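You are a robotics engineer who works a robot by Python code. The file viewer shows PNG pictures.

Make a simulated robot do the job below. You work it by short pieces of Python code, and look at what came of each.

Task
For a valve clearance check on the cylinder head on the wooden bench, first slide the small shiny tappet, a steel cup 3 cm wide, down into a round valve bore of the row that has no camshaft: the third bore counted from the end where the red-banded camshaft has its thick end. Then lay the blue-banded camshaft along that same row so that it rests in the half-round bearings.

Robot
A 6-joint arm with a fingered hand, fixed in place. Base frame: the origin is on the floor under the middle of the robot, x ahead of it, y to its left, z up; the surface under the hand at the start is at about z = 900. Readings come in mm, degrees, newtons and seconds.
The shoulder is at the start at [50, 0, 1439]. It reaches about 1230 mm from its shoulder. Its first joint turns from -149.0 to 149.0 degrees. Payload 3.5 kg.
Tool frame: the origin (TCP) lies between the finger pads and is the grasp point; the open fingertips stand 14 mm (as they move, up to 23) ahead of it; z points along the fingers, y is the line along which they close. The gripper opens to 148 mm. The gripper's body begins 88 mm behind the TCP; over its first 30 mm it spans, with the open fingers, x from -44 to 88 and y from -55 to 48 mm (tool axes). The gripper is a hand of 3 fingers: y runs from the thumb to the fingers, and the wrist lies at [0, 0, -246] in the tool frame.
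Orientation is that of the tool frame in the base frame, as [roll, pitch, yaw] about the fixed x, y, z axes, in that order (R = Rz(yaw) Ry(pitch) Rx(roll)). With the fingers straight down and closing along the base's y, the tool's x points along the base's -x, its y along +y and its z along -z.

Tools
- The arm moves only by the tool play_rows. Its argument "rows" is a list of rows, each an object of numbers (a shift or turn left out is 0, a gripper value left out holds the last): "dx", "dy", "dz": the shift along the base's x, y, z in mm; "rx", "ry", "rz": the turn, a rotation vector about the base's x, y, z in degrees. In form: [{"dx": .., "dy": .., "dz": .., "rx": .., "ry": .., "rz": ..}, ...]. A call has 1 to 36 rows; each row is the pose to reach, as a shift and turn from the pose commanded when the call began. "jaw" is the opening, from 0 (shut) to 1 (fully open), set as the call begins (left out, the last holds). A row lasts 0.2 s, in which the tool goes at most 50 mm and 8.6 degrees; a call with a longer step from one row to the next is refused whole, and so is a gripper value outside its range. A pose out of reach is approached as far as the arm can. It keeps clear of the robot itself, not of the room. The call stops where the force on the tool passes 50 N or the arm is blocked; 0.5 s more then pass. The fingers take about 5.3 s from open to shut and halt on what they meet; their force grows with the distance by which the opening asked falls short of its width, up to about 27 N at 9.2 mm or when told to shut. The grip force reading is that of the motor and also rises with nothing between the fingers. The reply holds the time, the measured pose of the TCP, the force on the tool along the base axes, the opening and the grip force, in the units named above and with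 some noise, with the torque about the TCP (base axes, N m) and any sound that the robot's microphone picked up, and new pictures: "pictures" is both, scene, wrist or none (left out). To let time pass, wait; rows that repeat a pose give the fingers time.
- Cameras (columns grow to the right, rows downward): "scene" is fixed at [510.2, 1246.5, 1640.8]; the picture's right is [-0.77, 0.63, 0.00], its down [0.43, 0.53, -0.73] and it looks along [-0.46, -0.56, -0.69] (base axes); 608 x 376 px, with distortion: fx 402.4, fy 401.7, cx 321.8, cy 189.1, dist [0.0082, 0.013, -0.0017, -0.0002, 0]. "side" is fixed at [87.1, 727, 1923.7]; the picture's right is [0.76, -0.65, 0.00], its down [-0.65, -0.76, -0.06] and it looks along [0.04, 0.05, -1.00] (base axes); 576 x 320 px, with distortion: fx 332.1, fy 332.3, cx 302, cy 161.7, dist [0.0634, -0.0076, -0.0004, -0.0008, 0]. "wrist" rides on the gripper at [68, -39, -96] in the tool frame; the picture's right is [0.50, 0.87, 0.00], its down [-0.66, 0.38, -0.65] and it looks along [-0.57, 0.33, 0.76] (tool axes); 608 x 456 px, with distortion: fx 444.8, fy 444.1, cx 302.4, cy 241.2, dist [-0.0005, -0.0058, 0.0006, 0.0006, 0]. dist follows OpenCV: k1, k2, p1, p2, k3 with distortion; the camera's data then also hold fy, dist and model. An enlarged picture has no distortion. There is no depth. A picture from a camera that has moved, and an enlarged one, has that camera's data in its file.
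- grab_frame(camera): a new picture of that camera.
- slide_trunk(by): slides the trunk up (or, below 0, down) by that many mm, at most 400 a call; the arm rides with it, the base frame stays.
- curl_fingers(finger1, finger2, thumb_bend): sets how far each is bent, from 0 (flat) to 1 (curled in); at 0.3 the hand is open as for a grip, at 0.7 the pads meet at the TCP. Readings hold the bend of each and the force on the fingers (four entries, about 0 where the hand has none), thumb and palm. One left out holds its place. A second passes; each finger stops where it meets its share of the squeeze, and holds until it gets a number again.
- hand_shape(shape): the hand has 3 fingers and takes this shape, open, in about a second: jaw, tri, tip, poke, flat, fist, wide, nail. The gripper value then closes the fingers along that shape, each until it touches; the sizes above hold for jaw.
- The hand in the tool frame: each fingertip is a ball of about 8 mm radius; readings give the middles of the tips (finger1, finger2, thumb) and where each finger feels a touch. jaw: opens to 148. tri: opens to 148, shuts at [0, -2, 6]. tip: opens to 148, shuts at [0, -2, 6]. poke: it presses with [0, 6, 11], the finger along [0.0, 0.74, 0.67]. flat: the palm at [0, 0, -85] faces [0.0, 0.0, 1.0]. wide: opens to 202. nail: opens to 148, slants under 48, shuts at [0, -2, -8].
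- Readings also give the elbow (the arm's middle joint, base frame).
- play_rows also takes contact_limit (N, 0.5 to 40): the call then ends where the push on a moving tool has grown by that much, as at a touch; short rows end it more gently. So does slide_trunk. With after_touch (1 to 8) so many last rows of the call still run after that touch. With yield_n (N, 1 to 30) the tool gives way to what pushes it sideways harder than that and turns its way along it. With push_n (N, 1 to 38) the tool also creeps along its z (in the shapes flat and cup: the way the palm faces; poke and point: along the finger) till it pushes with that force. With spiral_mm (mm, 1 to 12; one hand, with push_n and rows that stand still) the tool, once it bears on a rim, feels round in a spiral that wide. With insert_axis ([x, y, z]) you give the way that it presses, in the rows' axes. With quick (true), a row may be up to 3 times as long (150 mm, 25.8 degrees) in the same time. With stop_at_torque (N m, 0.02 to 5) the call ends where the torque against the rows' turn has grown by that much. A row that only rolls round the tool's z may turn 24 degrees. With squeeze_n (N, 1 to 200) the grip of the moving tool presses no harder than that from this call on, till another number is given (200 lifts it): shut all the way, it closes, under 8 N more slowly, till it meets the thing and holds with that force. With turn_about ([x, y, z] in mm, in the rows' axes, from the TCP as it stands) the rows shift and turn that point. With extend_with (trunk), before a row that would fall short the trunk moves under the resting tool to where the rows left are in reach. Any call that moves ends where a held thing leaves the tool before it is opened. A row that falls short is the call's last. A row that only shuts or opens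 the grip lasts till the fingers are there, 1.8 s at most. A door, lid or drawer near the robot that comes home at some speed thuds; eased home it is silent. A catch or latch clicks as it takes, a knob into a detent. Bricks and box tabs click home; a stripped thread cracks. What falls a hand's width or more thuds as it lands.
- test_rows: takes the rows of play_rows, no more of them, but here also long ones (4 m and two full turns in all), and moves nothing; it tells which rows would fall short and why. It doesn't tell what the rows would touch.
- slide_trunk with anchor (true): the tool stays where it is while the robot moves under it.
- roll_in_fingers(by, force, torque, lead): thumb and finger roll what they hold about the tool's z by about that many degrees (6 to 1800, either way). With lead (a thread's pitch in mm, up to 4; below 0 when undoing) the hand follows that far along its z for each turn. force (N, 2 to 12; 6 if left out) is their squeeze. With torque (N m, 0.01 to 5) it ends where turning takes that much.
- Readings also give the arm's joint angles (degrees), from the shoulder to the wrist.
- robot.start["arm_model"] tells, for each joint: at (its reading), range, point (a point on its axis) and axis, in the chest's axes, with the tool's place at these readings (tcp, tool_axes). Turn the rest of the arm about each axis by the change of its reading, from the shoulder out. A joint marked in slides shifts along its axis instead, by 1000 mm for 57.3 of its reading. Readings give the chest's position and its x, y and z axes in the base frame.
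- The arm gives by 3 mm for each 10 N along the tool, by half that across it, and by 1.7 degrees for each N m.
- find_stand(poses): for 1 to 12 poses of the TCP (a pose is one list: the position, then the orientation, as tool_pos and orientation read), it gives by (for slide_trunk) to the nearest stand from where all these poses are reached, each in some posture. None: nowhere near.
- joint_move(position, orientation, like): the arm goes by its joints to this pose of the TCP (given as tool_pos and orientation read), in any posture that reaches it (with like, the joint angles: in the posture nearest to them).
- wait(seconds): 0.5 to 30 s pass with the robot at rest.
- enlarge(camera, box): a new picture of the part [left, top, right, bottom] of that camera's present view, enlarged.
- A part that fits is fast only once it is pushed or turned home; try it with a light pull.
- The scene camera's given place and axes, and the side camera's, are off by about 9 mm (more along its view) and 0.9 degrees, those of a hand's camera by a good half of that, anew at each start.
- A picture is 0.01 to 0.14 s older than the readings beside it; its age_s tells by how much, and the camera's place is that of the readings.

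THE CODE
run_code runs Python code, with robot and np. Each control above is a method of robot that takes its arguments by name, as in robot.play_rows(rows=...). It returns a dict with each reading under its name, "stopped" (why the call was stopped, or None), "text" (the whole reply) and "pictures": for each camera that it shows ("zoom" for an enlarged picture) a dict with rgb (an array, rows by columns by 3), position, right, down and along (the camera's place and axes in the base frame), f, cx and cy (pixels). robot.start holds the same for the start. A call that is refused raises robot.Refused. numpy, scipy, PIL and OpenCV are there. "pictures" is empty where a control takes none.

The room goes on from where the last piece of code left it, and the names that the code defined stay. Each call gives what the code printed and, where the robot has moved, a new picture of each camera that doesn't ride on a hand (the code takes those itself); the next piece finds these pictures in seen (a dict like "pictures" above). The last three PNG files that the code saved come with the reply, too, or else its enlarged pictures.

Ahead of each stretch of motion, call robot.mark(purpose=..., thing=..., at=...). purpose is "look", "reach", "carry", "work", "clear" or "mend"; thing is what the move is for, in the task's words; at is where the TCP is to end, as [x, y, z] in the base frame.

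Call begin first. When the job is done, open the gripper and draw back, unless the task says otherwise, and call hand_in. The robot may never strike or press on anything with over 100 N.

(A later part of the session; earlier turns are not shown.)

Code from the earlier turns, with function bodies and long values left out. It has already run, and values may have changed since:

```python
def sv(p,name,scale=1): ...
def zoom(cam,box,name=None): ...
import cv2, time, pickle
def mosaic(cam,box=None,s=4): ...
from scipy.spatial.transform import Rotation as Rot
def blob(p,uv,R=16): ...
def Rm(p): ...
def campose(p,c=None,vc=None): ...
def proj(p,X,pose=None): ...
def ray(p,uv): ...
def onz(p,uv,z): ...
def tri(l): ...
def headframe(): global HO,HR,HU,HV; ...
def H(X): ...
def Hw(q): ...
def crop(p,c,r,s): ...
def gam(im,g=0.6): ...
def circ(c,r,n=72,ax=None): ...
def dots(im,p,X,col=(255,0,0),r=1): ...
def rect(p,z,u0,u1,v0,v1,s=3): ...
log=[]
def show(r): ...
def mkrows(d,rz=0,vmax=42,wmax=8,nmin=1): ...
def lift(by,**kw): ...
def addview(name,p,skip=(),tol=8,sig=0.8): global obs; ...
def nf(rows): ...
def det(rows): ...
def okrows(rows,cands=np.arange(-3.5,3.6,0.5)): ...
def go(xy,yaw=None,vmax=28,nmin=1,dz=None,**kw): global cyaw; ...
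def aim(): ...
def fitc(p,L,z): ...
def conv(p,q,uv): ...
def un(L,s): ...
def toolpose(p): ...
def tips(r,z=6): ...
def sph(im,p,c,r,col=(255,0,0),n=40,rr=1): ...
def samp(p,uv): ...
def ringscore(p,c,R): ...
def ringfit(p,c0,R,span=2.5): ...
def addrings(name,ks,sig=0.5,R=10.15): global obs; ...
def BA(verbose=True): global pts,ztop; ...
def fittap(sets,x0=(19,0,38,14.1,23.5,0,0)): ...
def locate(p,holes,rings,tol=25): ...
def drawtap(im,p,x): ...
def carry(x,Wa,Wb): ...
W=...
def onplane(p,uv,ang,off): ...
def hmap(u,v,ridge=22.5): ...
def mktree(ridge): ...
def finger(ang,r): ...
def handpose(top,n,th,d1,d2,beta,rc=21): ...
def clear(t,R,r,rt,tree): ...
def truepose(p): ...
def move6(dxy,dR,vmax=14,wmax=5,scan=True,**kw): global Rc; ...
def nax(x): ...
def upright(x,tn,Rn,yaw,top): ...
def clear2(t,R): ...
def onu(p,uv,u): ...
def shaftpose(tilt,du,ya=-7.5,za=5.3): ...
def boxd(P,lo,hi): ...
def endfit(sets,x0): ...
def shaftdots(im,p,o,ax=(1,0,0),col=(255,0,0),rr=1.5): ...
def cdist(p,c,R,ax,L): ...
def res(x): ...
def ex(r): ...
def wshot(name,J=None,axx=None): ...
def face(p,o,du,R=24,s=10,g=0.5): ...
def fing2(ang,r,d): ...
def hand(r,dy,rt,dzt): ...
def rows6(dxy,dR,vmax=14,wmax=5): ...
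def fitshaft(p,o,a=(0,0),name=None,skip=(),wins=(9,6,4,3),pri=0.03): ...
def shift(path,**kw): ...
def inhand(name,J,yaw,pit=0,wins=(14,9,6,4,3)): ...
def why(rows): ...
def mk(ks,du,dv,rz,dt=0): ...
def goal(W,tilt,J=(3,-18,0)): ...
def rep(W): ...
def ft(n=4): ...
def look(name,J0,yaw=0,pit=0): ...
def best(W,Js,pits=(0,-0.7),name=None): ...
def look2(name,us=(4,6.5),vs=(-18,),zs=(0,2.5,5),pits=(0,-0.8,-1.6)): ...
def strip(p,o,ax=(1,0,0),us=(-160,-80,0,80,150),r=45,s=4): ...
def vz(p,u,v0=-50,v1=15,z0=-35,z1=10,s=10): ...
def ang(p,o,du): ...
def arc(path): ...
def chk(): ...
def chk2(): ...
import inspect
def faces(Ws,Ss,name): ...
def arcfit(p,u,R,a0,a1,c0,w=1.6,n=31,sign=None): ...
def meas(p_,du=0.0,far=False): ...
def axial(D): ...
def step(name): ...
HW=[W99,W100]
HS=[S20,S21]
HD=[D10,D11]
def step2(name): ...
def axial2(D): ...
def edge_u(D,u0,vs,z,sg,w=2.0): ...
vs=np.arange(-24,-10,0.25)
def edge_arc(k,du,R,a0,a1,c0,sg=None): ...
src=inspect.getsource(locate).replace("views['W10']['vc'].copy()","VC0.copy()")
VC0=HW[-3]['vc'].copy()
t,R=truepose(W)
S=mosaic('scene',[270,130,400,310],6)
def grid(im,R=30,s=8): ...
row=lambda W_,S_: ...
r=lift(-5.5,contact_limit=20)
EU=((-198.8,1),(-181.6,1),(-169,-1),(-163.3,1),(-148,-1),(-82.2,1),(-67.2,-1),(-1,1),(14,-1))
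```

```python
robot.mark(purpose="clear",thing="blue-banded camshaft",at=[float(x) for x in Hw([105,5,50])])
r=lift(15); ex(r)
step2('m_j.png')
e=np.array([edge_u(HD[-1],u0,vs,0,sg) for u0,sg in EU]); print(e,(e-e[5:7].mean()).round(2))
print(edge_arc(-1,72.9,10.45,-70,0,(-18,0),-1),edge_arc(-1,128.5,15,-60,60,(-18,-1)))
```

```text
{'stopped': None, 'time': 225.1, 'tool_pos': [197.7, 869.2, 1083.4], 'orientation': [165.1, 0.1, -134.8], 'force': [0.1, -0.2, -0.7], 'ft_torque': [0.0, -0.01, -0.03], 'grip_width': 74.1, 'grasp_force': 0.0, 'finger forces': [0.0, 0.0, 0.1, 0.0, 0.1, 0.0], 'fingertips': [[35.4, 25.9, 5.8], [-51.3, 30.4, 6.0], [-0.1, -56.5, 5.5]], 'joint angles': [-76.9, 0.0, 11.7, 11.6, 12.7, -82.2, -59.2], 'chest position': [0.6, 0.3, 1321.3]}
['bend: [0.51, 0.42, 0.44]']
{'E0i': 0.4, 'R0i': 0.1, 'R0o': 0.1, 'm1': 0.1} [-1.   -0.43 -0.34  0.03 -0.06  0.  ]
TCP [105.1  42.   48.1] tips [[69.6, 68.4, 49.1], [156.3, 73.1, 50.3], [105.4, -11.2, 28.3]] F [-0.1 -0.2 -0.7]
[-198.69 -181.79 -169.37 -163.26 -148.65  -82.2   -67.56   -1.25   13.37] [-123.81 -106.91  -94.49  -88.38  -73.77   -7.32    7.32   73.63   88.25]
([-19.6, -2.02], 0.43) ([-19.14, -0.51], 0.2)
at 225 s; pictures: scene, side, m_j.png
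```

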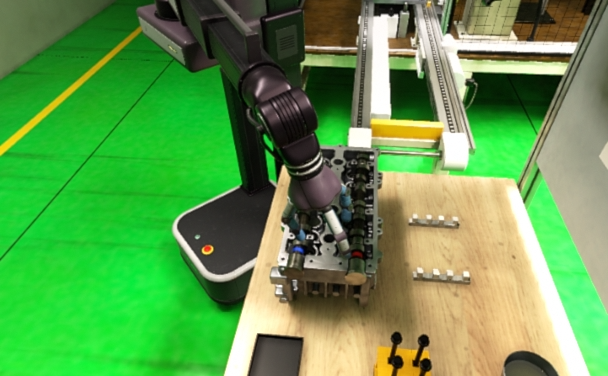

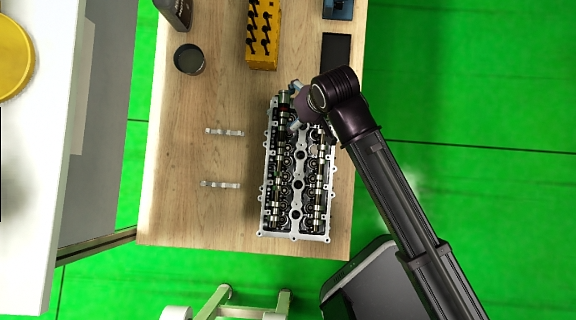

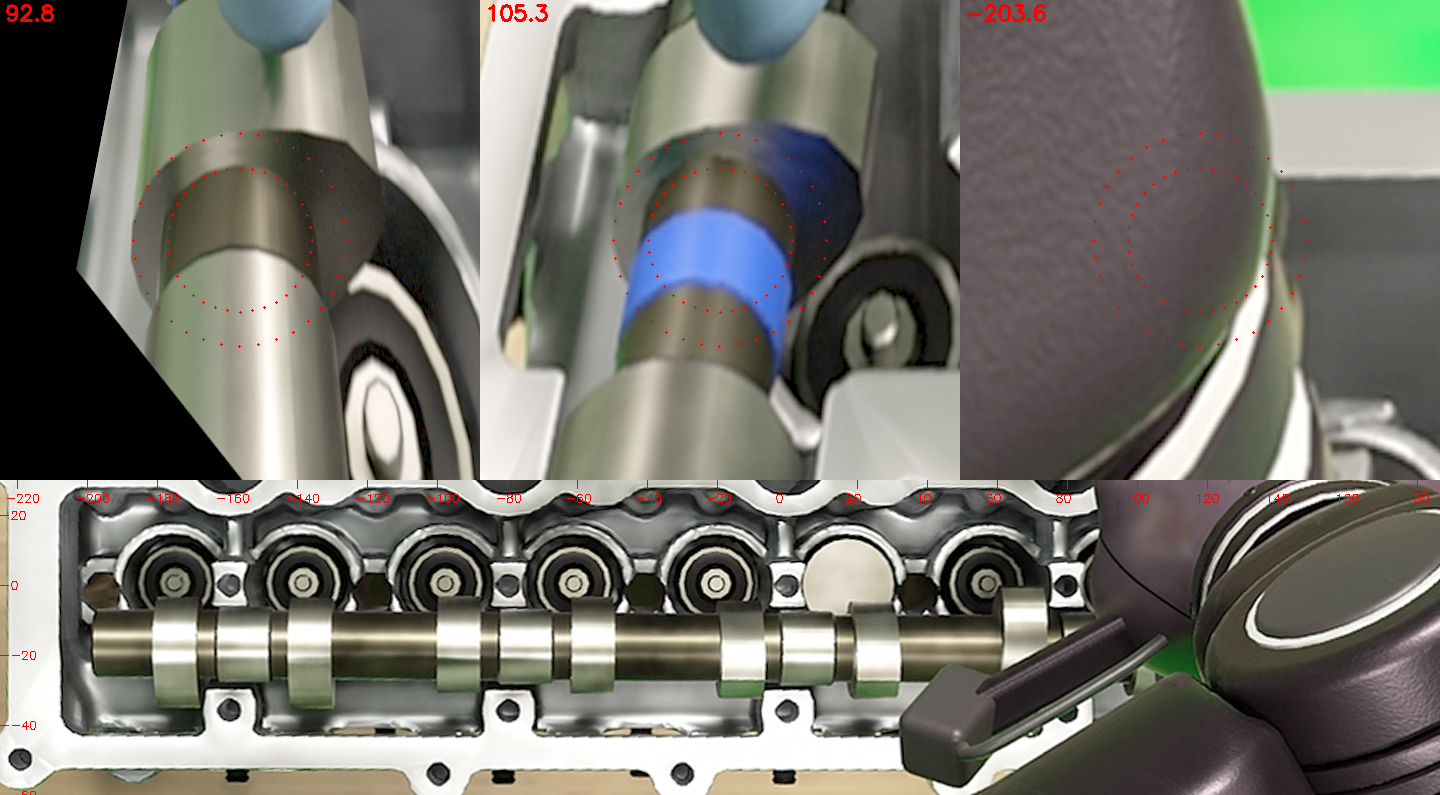

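```python
Rc=Rot.from_euler('xyz',log[-1]['orientation'],degrees=True)
robot.mark(purpose="clear",thing="blue-banded camshaft",at=[float(x) for x in Hw([105,-8,48])])
r=shift([(0,-4),(0,-14),(0,-27),(0,-39),(0,-47),(0,-50)])
S=mosaic('scene',[270,130,400,310],6); D=mosaic('side',[255,75,351,250],6); HS.append(S); HD.append(D)
du=(edge_u(D,-82.2,vs,0,1)+edge_u(D,-67.2,vs,0,-1))/2+74.75+0.7; print(du); meas(S,du,far=True)
print('stub',arcfit(S,4.8+du-203.6,9.7,-50,45,(-17,3),sign=1),arcfit(HS[-7],5.5-203.6,9.7,-50,45,(-17,3),sign=1))
sv(gam(S['rgb'],0.7),'s_k.png')
sv(np.hstack([face(S,[4.8+du,-18,0],d_,R=30,s=6) for d_ in (-203.6,-135.5,-54,25.3)]),'f_k.png')
```

```text
ok [-1.5 -1.  -0.5  0.   0.5  1.   1.5  2. ] dz 0.25 rows 6
{'stopped': None, 'time': 227.0, 'tool_pos': [235.3, 834.0, 1084.6], 'orientation': [165.1, 0.1, -134.9], 'force': [-0.2, -0.1, -0.8], 'ft_torque': [0.01, -0.01, -0.02], 'grip_width': 72.8, 'grasp_force': 0.1, 'finger forces': [0.1, 0.0, 0.0, 0.1, 0.0, 0.1], 'fingertips': [[35.4, 25.9, 5.8], [-51.3, 30.4, 6.0], [-0.3, -54.5, 6.9]], 'joint angles': [-73.8, 0.0, 10.9, 10.9, 13.1, -82.9, -62.1], 'chest position': [0.4, 0.5, 1321.4]}
["joints allow a turn about the tool's z of: [230.0, -110.0]"]
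['bend: [0.51, 0.42, 0.45]']
0.565000000000009
{'-162': [(-20.2, 0.5), (-16.8, 4.4), (-16.7, 4.4)], '-82': [(-17.1, 3.0), (-13.0, -2.8)], '-2': [(-17.8, 1.8)], '133': [(-18.7, -0.9), (-18.6, -0.9)]}
stub ([-16.76, 3.19], 0.04) ([-17.59, 2.63], 0.04)
at 227 s; pictures: scene, side, s_k.png, f_k.png
```

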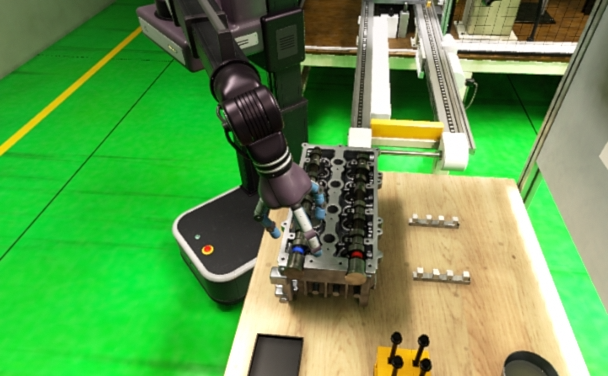

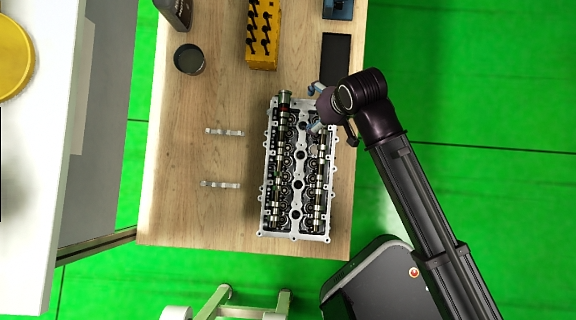

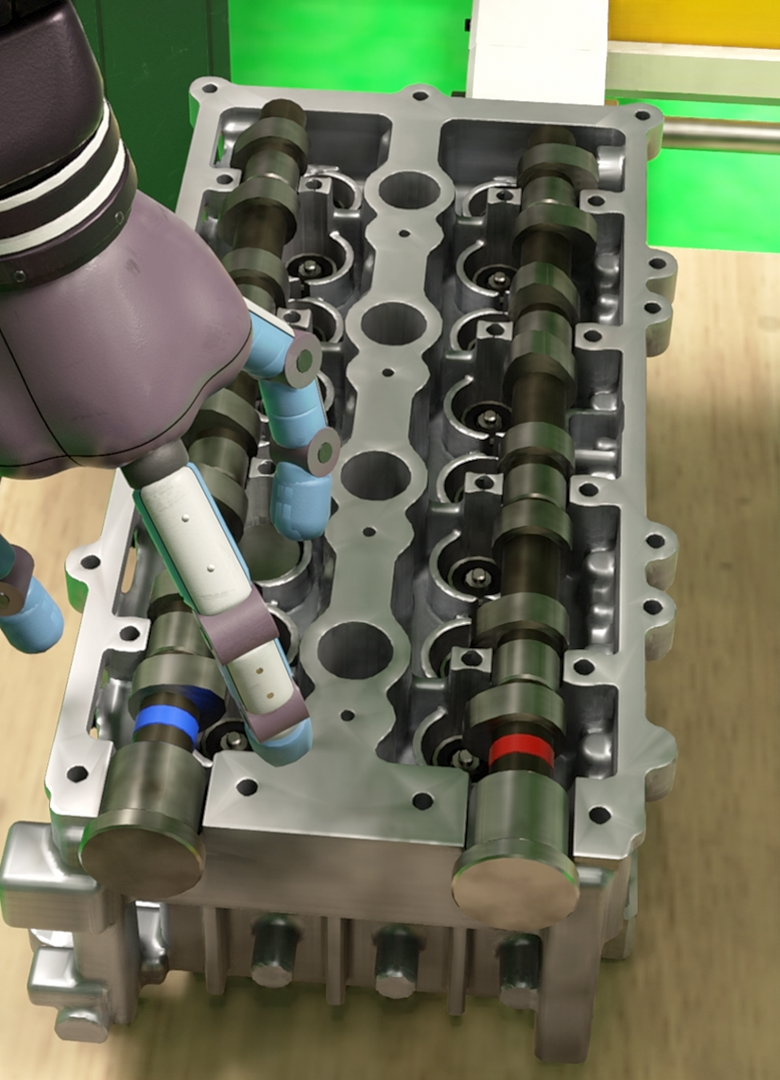

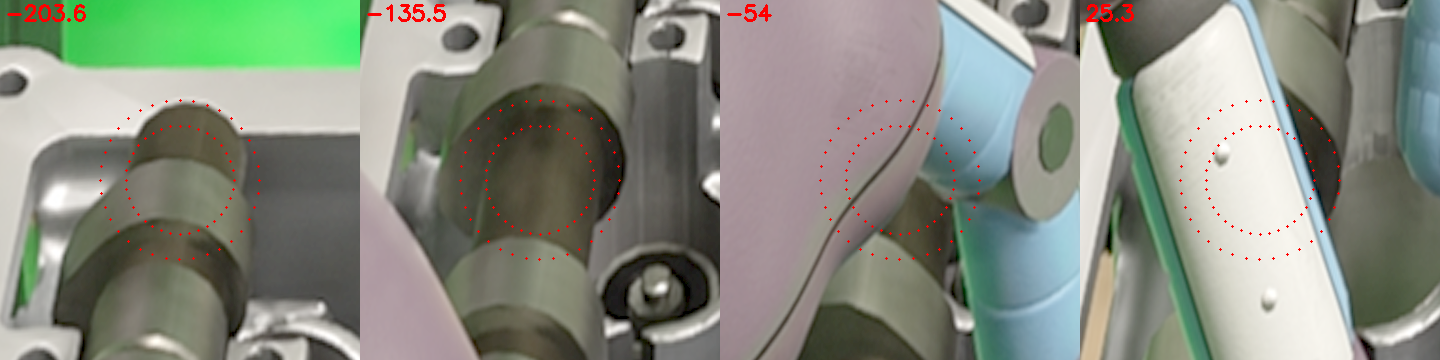

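```python
print({k:np.round(H(v),0).tolist() for k,v in pts.items() if H(v)[0]<-50})
W=mosaic('wrist',None,2); locate(W,['E0i','E0o','E1i','R0i','m1'],[],tol=35); t,R=truepose(W); tip=t+R@np.array(log[-1]['fingertips'][2]); print(t,tip)
d=np.array([-155.5,-13.0])-tip[:2]
robot.mark(purpose="reach",thing="blue-banded camshaft",at=[float(x) for x in Hw(t+np.array([d[0],d[1],-8]))])
r=move6((HR@np.array([d[0],d[1],0]))[:2],Rot.identity(),vmax=34)
HF=[k for k,v in pts.items() if -175<H(v)[0]<10 and abs(H(v)[2])<1.5 and not k.startswith('ring') and H(v)[1]<50]
W=mosaic('wrist',None,2); sv(gam(W['rgb'],0.7),'w_l.png',0.8)
print([(k,np.ravel(proj(dict(W,vc=VC0),pts[k])).round().tolist()) for k in HF])
```

```text
{'A': [-220.0, -50.0, -0.0], 'B': [-223.0, 38.0, -0.0], 'C': [-218.0, 130.0, 0.0], 'E3i': [-80.0, -0.0, -0.0], 'E3o': [-80.0, -36.0, -0.0], 'E4i': [-160.0, -0.0, 0.0], 'E4o': [-160.0, -36.0, -0.0], 'R3i': [-80.0, 76.0, 0.0], 'R3o': [-80.0, 112.0, 0.0], 'R4i': [-160.0, 76.0, 0.0], 'R4o': [-160.0, 112.0, -0.0], 'e3': [-100.0, -54.0, -0.0], 'm3': [-53.0, 38.0, -0.0], 'm4': [-133.0, 38.0, -0.0], 'r3': [-98.0, 134.0, -0.0], 'r4': [-124.0, 136.0, -0.0], 'ring5': [-61.0, -0.0, -28.0], 'ring6': [-99.0, -0.0, -28.0], 'ring7': [-141.0, -0.0, -28.0], 'ring8': [-179.0, -0.0, -28.0]}
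{'E0i': 0.2, 'E0o': 0.9, 'R0i': 0.1, 'm1': 0.5} [ 0.7  -0.16  0.29 -0.    0.04  0.04]
[104.84  -8.07  48.66] [105.38 -58.98  28.02]
ok [-1.5 -1.  -0.5  0.   0.5  1. ] dz -0.25 rows 12
{'stopped': None, 'time': 229.9, 'tool_pos': [15.3, 681.0, 1084.2], 'orientation': [165.2, 0.1, -134.9], 'force': [0.0, 0.2, -0.6], 'ft_torque': [0.04, 0.0, 0.01], 'grip_width': 72.8, 'grasp_force': 0.0, 'finger forces': [0.1, 0.0, 0.1, 0.0, 0.0, 0.0], 'fingertips': [[35.4, 25.9, 5.8], [-51.3, 30.4, 6.0], [-0.3, -54.5, 6.9]], 'joint angles': [-89.1, 0.0, 5.6, 5.6, 10.7, -79.7, -47.0], 'chest position': [0.5, 0.5, 1321.4]}
["joints allow a turn about the tool's z of: [220.0, -120.0]"]
[('E2i', [116.0, 710.0]), ('E2o', [-57.0, 699.0]), ('E3i', [193.0, 510.0]), ('E3o', [-21.0, 472.0]), ('E4i', [323.0, 172.0]), ('E4o', [44.0, 65.0]), ('e2', [-154.0, 615.0]), ('e3', [-144.0, 364.0]), ('m3', [336.0, 611.0]), ('m4', [477.0, 371.0])]
at 230 s; pictures: scene, side, w_l.png
```

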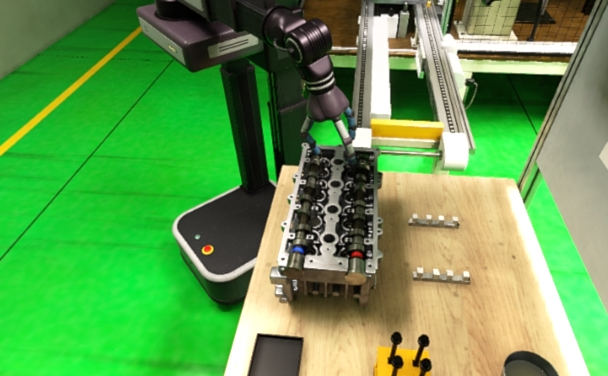

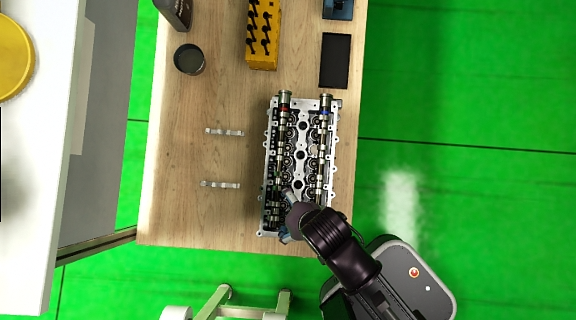

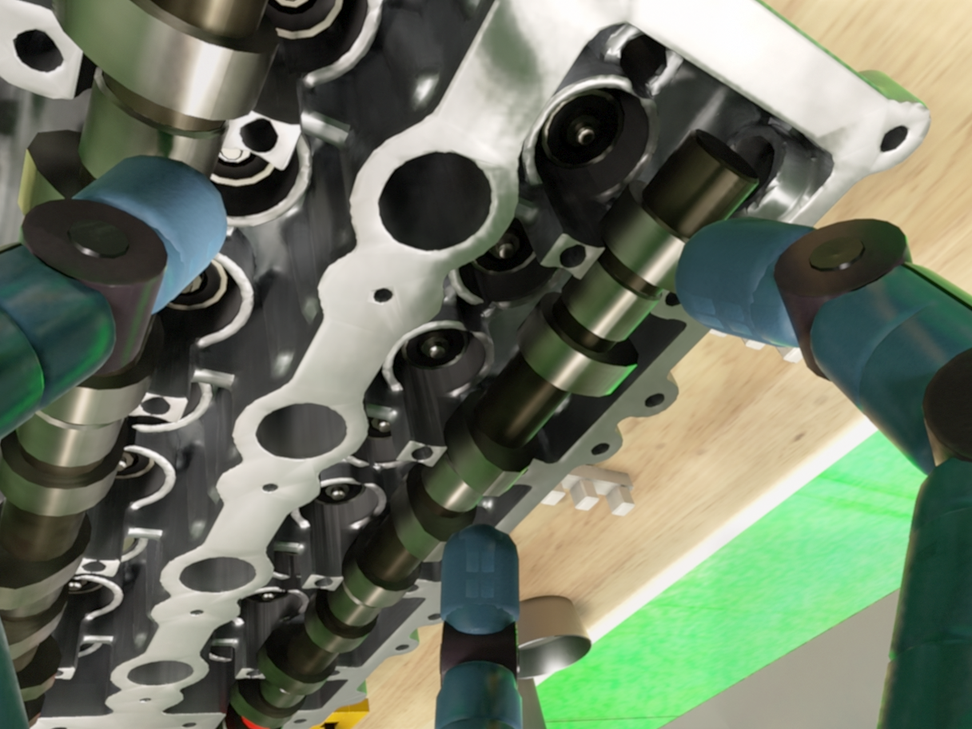

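```python
HF=['E3i','E4i','E4o','m3','m4','R4i']
locate(W,HF,[],tol=35); t,R=truepose(W); print([(t+R@np.array(q)).round(1).tolist() for q in log[-1]['fingertips']])
def state(name):
    S=mosaic('scene',[270,130,400,310],6); D=mosaic('side',[255,75,351,250],6); HS.append(S); HD.append(D)
    du=(edge_u(D,-1,vs,0,1)+edge_u(D,14,vs,0,-1))/2-6.16+0.7; print('du',round(du,2)); meas(S,du,far=True)
    sv(np.hstack([face(S,[4.8+du,-18,0],d_,R=30,s=6) for d_ in (-160,-135.5,-54,105.3)]),name)
state('f_l0.png')
tip=t+R@np.array(log[-1]['fingertips'][2])
robot.mark(purpose="work",thing="blue-banded camshaft",at=[float(x) for x in Hw(t+np.array([0,0,18-tip[2]]))])
r=lift(round(17.5-tip[2],1),contact_limit=9); ex(r); print(HR.T@np.array(r['force']))
state('f_l1.png')
```

```text
{'E4i': 0.4, 'E4o': 0.4, 'm3': 0.2, 'm4': 0.1, 'R4i': 0.4} [ 0.31 -0.   -0.43 -0.    0.01  0.02]
[[-192.2, 64.7, 49.3], [-105.5, 69.2, 50.6], [-156.3, -12.7, 27.8]]
du 0.6
{'-162': [(-20.9, -0.0), (-16.6, 4.4)], '-82': [(-17.2, 3.1)], '-2': [(-17.8, 1.9)], '133': [(-18.6, -1.0)]}
{'stopped': 'the force on the tool changed by as much as was asked; the commanded pose is now the measured one', 'time': 231.6, 'tool_pos': [14.9, 680.3, 1074.3], 'orientation': [166.0, 0.1, -134.9], 'force': [-4.3, 3.3, 6.6], 'ft_torque': [-0.12, -0.16, 0.0], 'grip_width': 72.7, 'grasp_force': 3.5, 'finger forces': [0.0, 0.1, 0.0, 0.0, 7.6, 0.1], 'fingertips': [[35.4, 25.9, 5.8], [-51.3, 30.4, 6.0], [-0.3, -54.5, 6.9]], 'joint angles': [-89.4, 0.0, 5.7, 5.7, 10.1, -80.2, -46.6], 'chest position': [-1.5, -0.5, 1312.1]}
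['touch: [-, -, [-2.6, -57.9, 14.1]]']
['bend: [0.51, 0.42, 0.44]', 'touch: [-, -, [-2.6, -57.9, 14.1]]']
[-0.71  5.37  6.6 ]
du 0.13
{'-162': [(-18.4, 1.0), (-18.0, 1.3), (-13.2, 8.4)], '-82': [(-17.4, 2.3)], '-2': [(-17.7, 2.6), (-17.2, 3.3)], '133': [(-18.1, -1.4), (-16.6, 4.4)]}
at 232 s; pictures: scene, side, f_l0.png, f_l1.png
```

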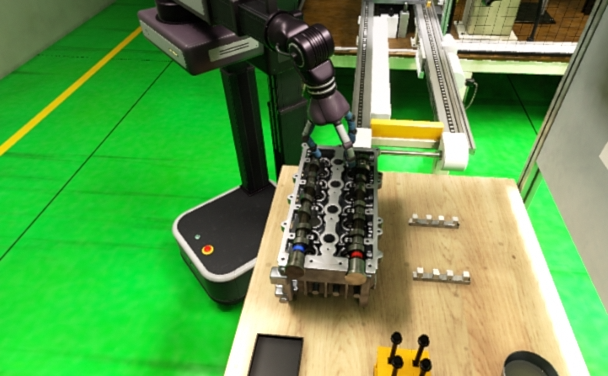

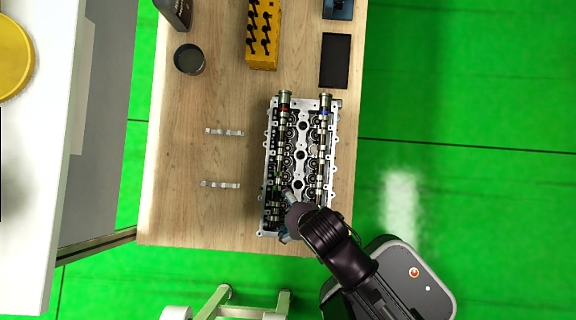

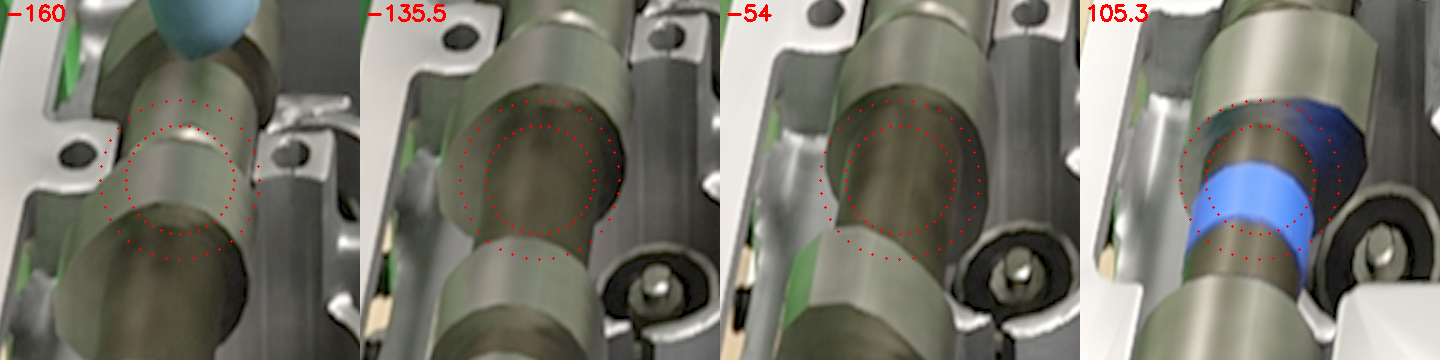

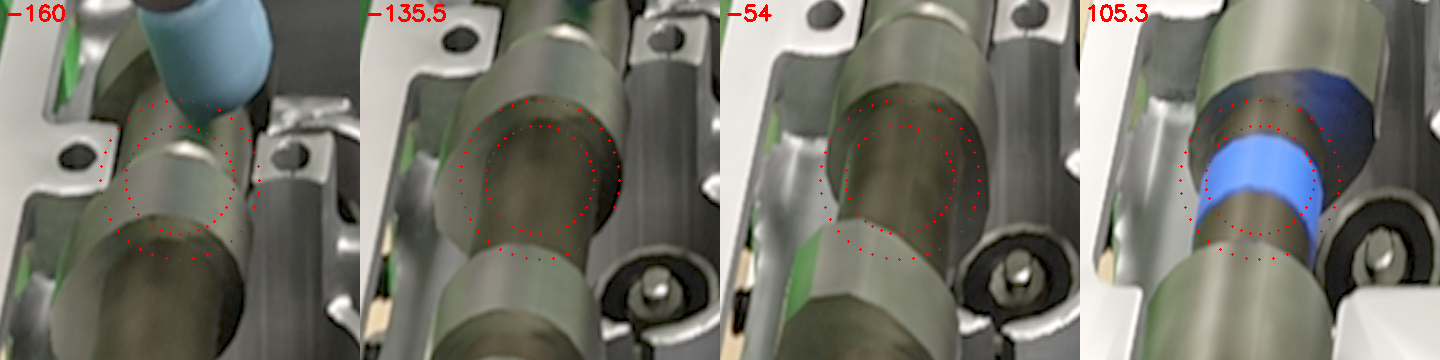

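```python
for k,du_,zs in ((-2,0.6,(4.4,3.1,1.9,0.4,-1,-1.5)),(-1,0.0,(1.5,2.3,3.3,4,4.5,5))):
    o=[]
    for (u_,R_,a0,a1,sg),z0 in zip(((-167.1,10.45,-75,-25,-1),(-87.1,10.45,-50,50,-1),(-7.1,10.45,-50,50,-1),(72.9,10.45,-50,50,-1),(128.5,15,-60,60,None),(162.3,19,-60,60,1)),zs):
        try: o.append((round(4.8+du_+u_),)+arcfit(HS[k],4.8+du_+u_,R_,a0,a1,(-17.4,z0),sign=sg))
        except Exception: pass
    print(o)
    print([edge_u(HD[k],u0,vs,0,sg) for u0,sg in EU[5:]])
sv(gam(HS[-1]['rgb'],0.7),'s_m.png')
W=mosaic('wrist',None,2); sv(gam(W['rgb'],0.6),'w_m.png',0.8)
```

```text
[(-162, [-17.04, 4.11], 0.05), (-82, [-17.23, 3.06], 0.04), (-2, [-17.7, 1.88], 0.04), (78, [-18.22, 0.66], 0.06), (134, [-18.84, -0.88], 0.11), (168, [-20.3, -1.96], 0.21)]
[-82.21, -67.56, -1.24, 13.37]
[(-162, [-17.63, 1.48], 0.08), (-82, [-17.38, 2.23], 0.04), (-2, [-17.13, 3.19], 0.04), (78, [-16.93, 4.13], 0.03), (133, [-16.61, 4.18], 0.04), (167, [-18.54, 3.81], 0.22)]
[-82.76, -68.16, -1.75, 12.94]
at 232 s; pictures: s_m.png, w_m.png
```

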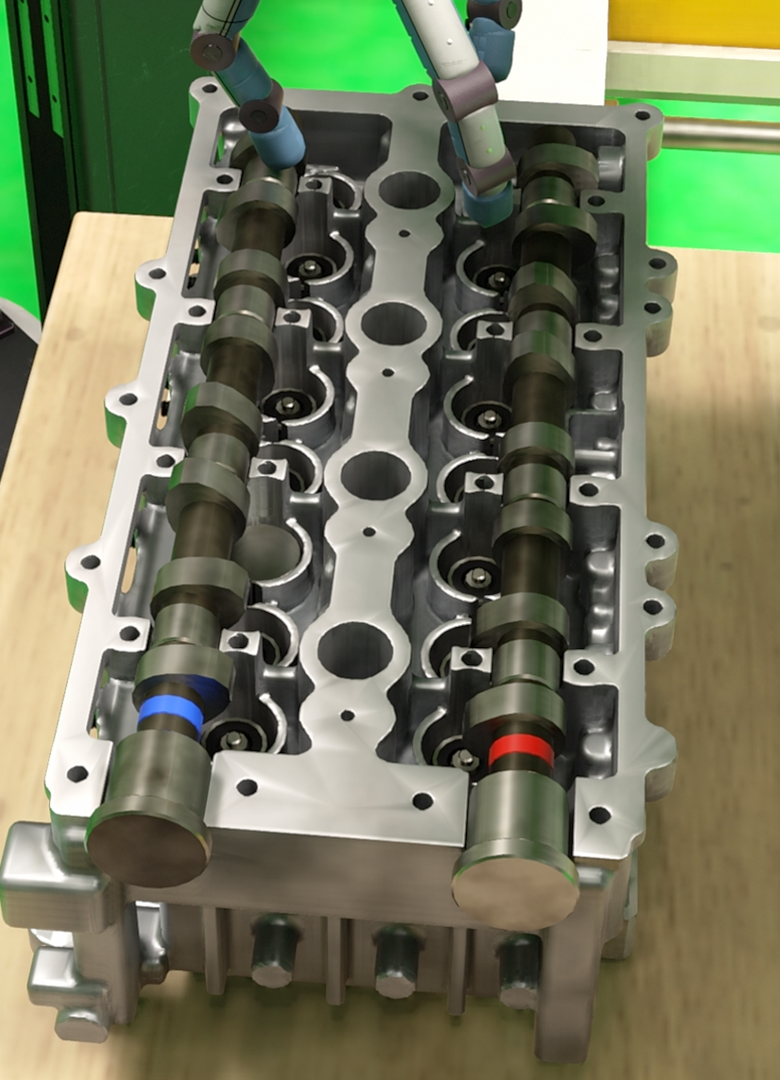

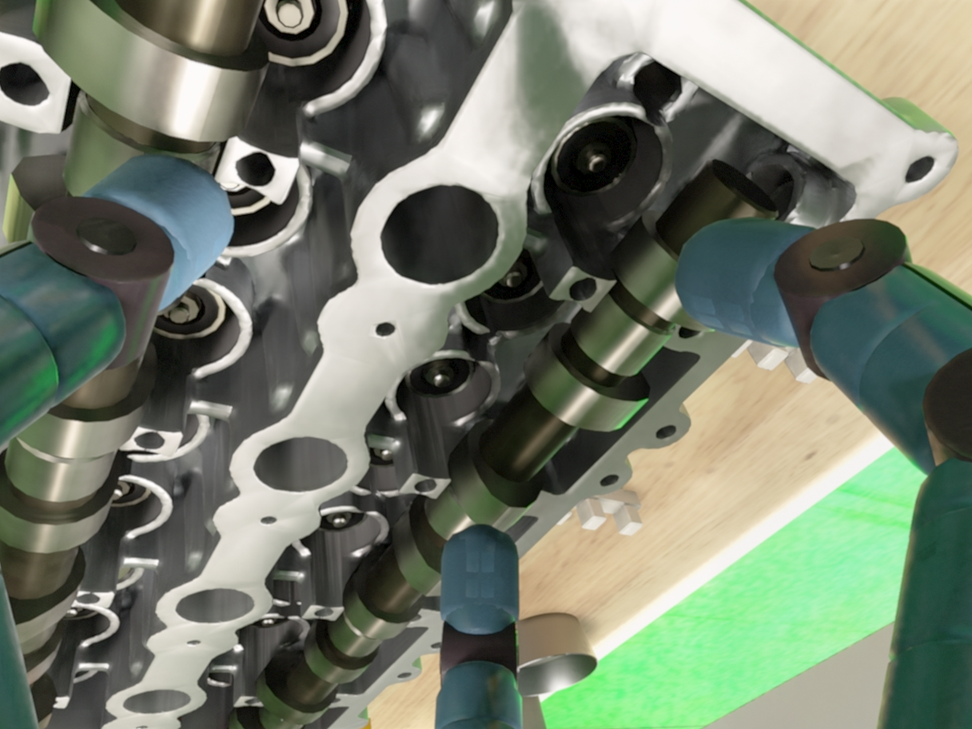

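```python
Rc=Rot.from_euler('xyz',log[-1]['orientation'],degrees=True)
robot.mark(purpose="clear",thing="blue-banded camshaft",at=[float(x) for x in np.array(log[-1]['tool_pos'])+[0,0,20]])
r=lift(20,contact_limit=15); ex(r); print(HR.T@np.array(r['force']))
state('f_l2.png')
```

```text
{'stopped': None, 'time': 233.5, 'tool_pos': [16.2, 681.3, 1094.7], 'orientation': [165.7, 0.1, -134.9], 'force': [-0.3, -0.3, 0.6], 'ft_torque': [0.01, 0.01, 0.01], 'grip_width': 73.1, 'grasp_force': 0.0, 'finger forces': [0.1, 0.1, 0.0, 0.0, 0.0, 0.1], 'fingertips': [[35.4, 25.9, 5.8], [-51.3, 30.4, 6.0], [-0.6, -55.2, 5.5]], 'joint angles': [-89.2, 0.0, 5.7, 5.6, 10.4, -80.0, -46.9], 'chest position': [-0.2, 0.9, 1332.9]}
['bend: [0.51, 0.42, 0.45]']
[-0.42  0.    0.6 ]
du 0.51
{'-162': [(-17.4, 3.3), (-17.0, 3.6)], '-82': [(-17.3, 2.6), (-17.2, 2.6)], '-2': [(-17.5, 1.6)], '133': [(-17.4, -0.7)]}
at 233 s; pictures: scene, side, f_l2.png
```

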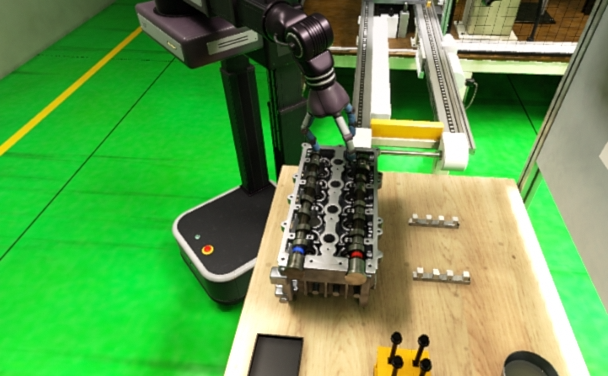

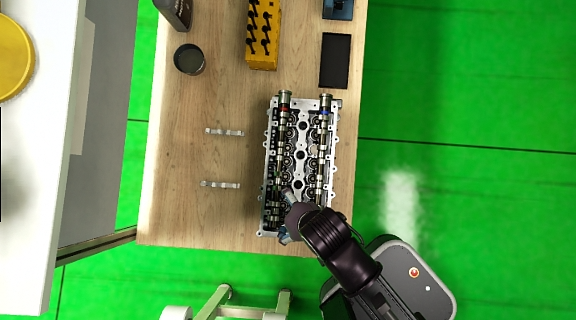

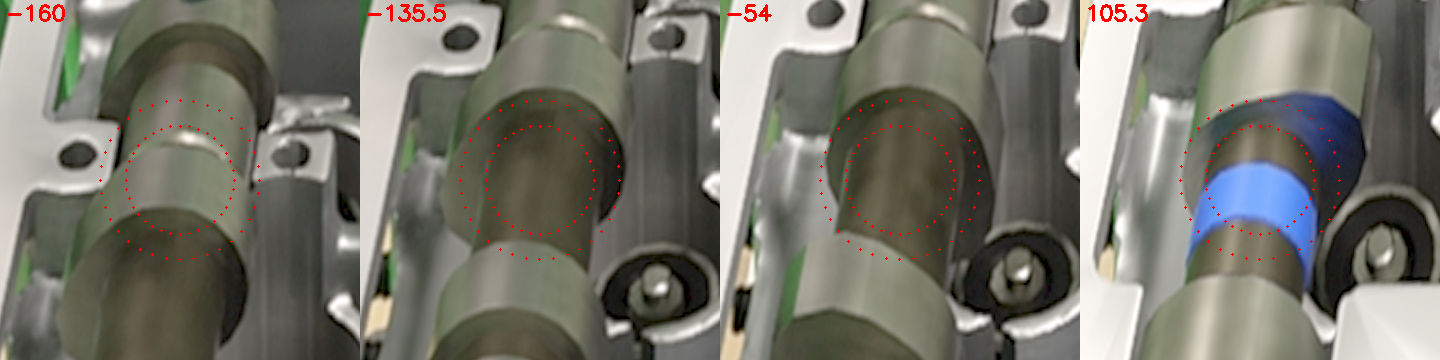

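```python
Rc=Rot.from_euler('xyz',log[-1]['orientation'],degrees=True)
dxy=(HR@np.array([-120,0,0]))[:2]
robot.mark(purpose="clear",thing="blue-banded camshaft",at=[float(x) for x in np.array(log[-1]['tool_pos'])+[dxy[0],dxy[1],112]])
r=lift(120)
r=move6(dxy,Rot.from_euler('xyz',[180,0,-135],degrees=True)*Rc.inv(),vmax=16,jaw=1); ex(r)
state('f_l3.png')
S=HS[-1]; D=HD[-1]
sv(gam(S['rgb'],0.75),'fin_s.png'); sv(rect(D,0,-230,185,-65,145,3.3),'fin_d.png')
```

```text
{'stopped': None, 'time': 235.4, 'tool_pos': [16.4, 680.5, 1214.9], 'orientation': [165.7, 0.1, -134.9], 'force': [0.3, -0.6, 0.4], 'ft_torque': [0.02, 0.02, 0.01], 'grip_width': 73.1, 'grasp_force': 0.1, 'finger forces': [0.0, 0.0, 0.0, 0.1, 0.0, 0.1], 'fingertips': [[35.4, 25.9, 5.8], [-51.3, 30.4, 6.0], [-0.6, -55.2, 5.5]], 'joint angles': [-89.2, 0.0, 5.7, 5.6, 10.4, -80.0, -46.9], 'chest position': [-0.8, 0.3, 1452.6]}
Traceback (most recent call last):
  File "code200", line 5, in <module>
    r=move6(dxy,Rot.from_euler('xyz',[180,0,-135],degrees=True)*Rc.inv(),vmax=16,jaw=1); ex(r)
  File "code51", line 15, in move6
    if scan: rows=okrows(rows)
                  ~~~~~~^^^^^^
  File "code16", line 4, in okrows
    if not ok: raise RuntimeError('no rows pass')
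               ^^^^^^^^^^^^^^^^^^^^^^^^^^^^^^^^^^
RuntimeError: no rows pass
at 235 s; pictures: scene, side
```

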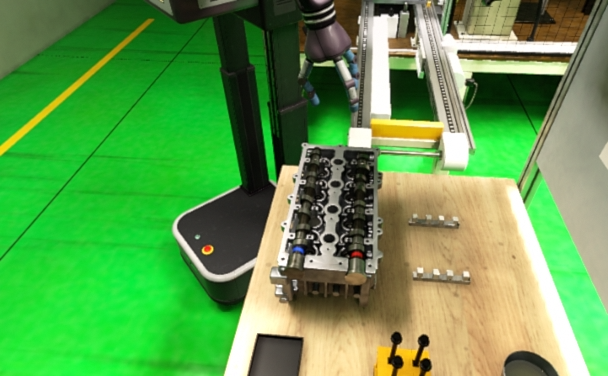

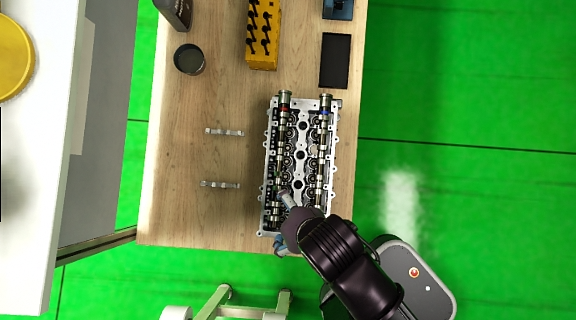

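```python
robot.mark(purpose="clear",thing="blue-banded camshaft",at=[float(x) for x in log[-1]['tool_pos']])
r=show(robot.hand_shape(shape='jaw'))
state('f_l3.png')
S=HS[-1]; D=HD[-1]
sv(gam(S['rgb'],0.75),'fin_s.png'); sv(rect(D,0,-230,185,-65,145,3.3),'fin_d.png')
a0=robot.start['pictures']; now={c:robot.grab_frame(camera=c)['pictures'][c]['rgb'] for c in ('scene','side')}
sv(np.vstack([np.hstack([a0['scene']['rgb'],now['scene']]),np.pad(np.hstack([a0['side']['rgb'],now['side']]),((0,0),(0,64),(0,0)))]),'fin_c.png')
```

```text
{'stopped': None, 'time': 236.3, 'tool_pos': [16.3, 680.8, 1214.8], 'orientation': [165.7, 0.1, -134.9], 'force': [0.3, 0.1, 0.6], 'ft_torque': [0.04, -0.01, 0.0], 'grip_width': 139.2, 'grasp_force': 0.0, 'finger forces': [0.1, 0.1, 0.0, 0.0, 0.0, 0.0], 'fingertips': [[69.3, 39.7, 6.2], [-70.1, 40.9, 5.8], [-0.2, -80.5, 6.4]], 'joint angles': [-89.2, 0.0, 5.7, 5.6, 10.4, -80.0, -46.9], 'chest position': [-0.8, 0.2, 1452.6]}
du 0.51
{'-162': [(-20.6, -1.1), (-17.0, 3.6)], '-82': [(-17.3, 2.6), (-17.2, 2.5)], '-2': [(-17.5, 1.6)], '133': [(-17.4, -0.7), (-17.3, -0.7)]}
at 236 s; pictures: scene, side, fin_s.png, fin_d.png, fin_c.png
```

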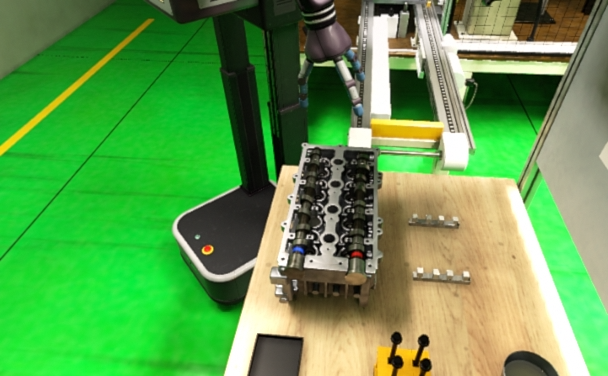

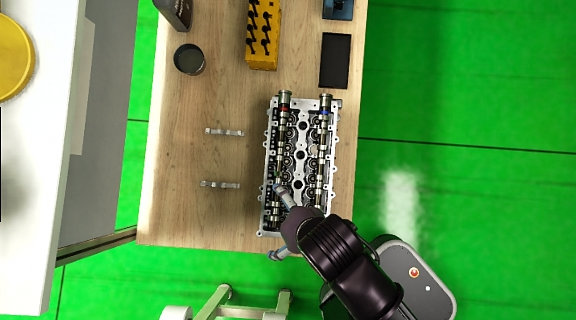

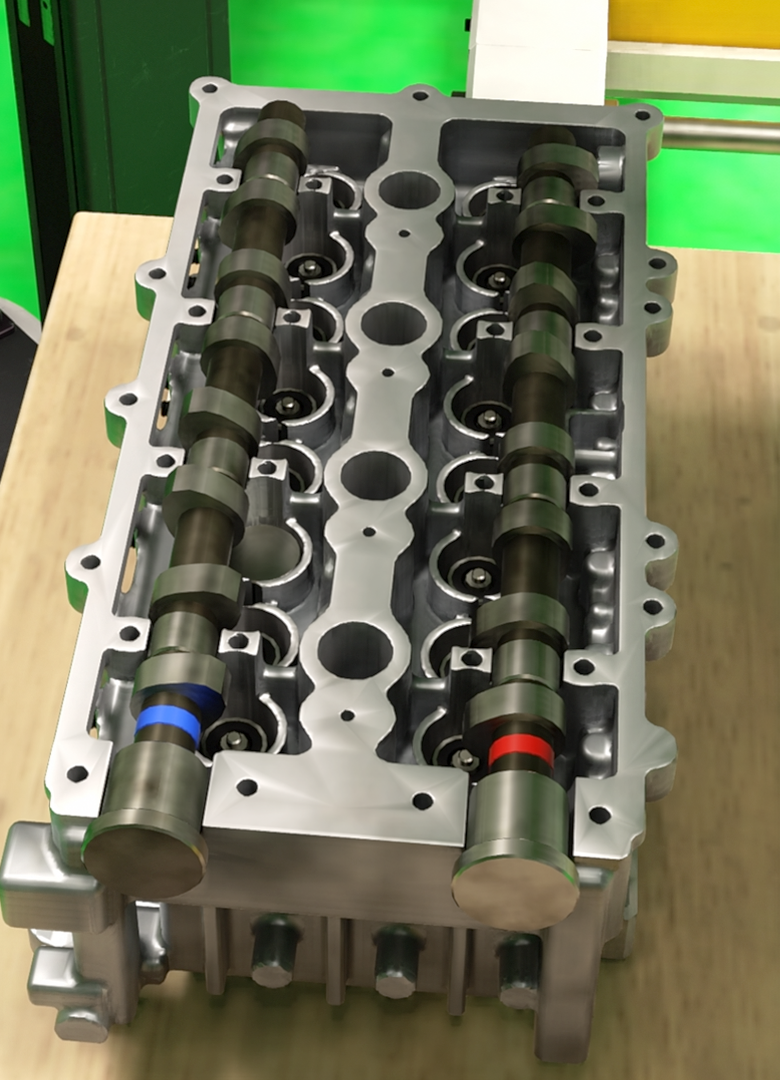

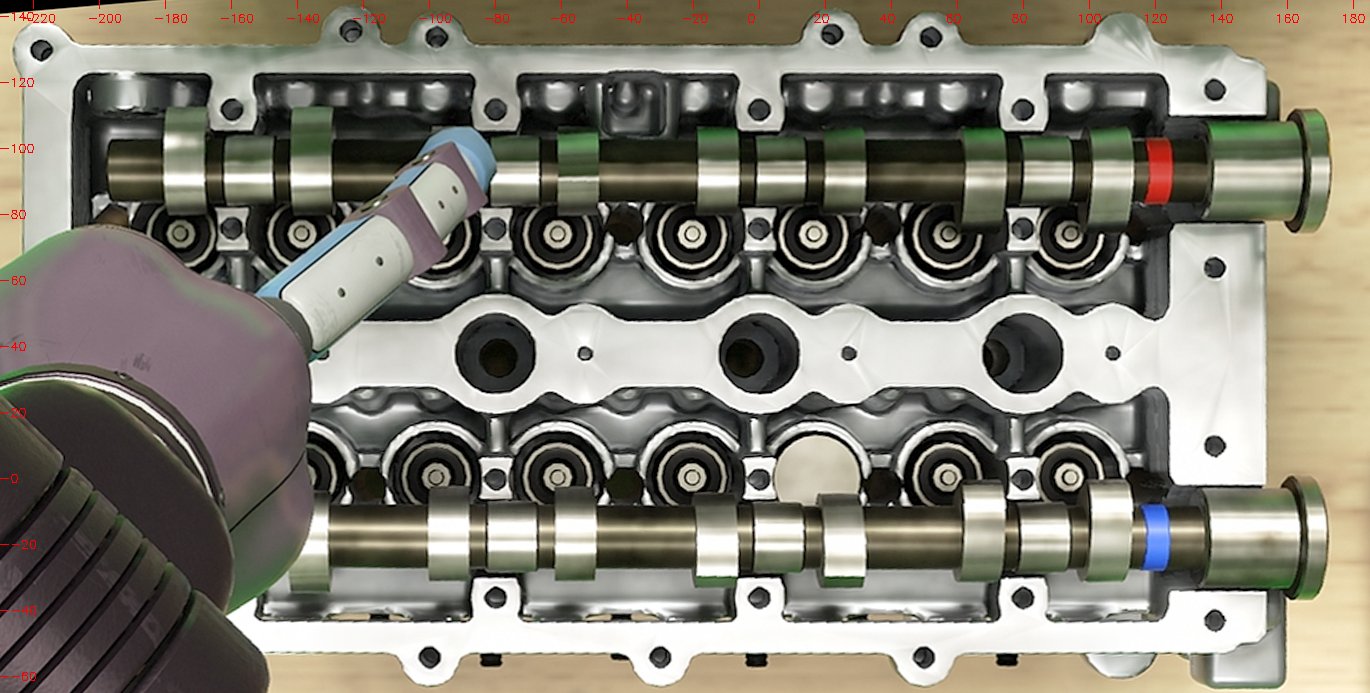

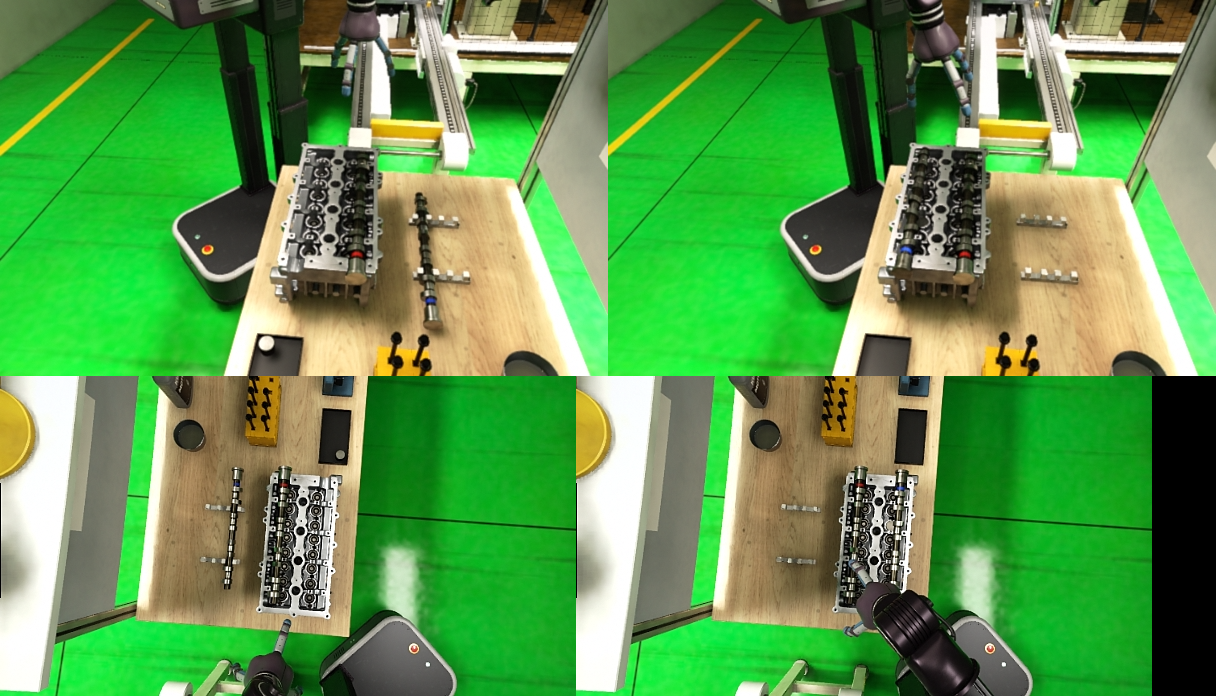

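Request:
hand_in()

```text
Handed in.
```

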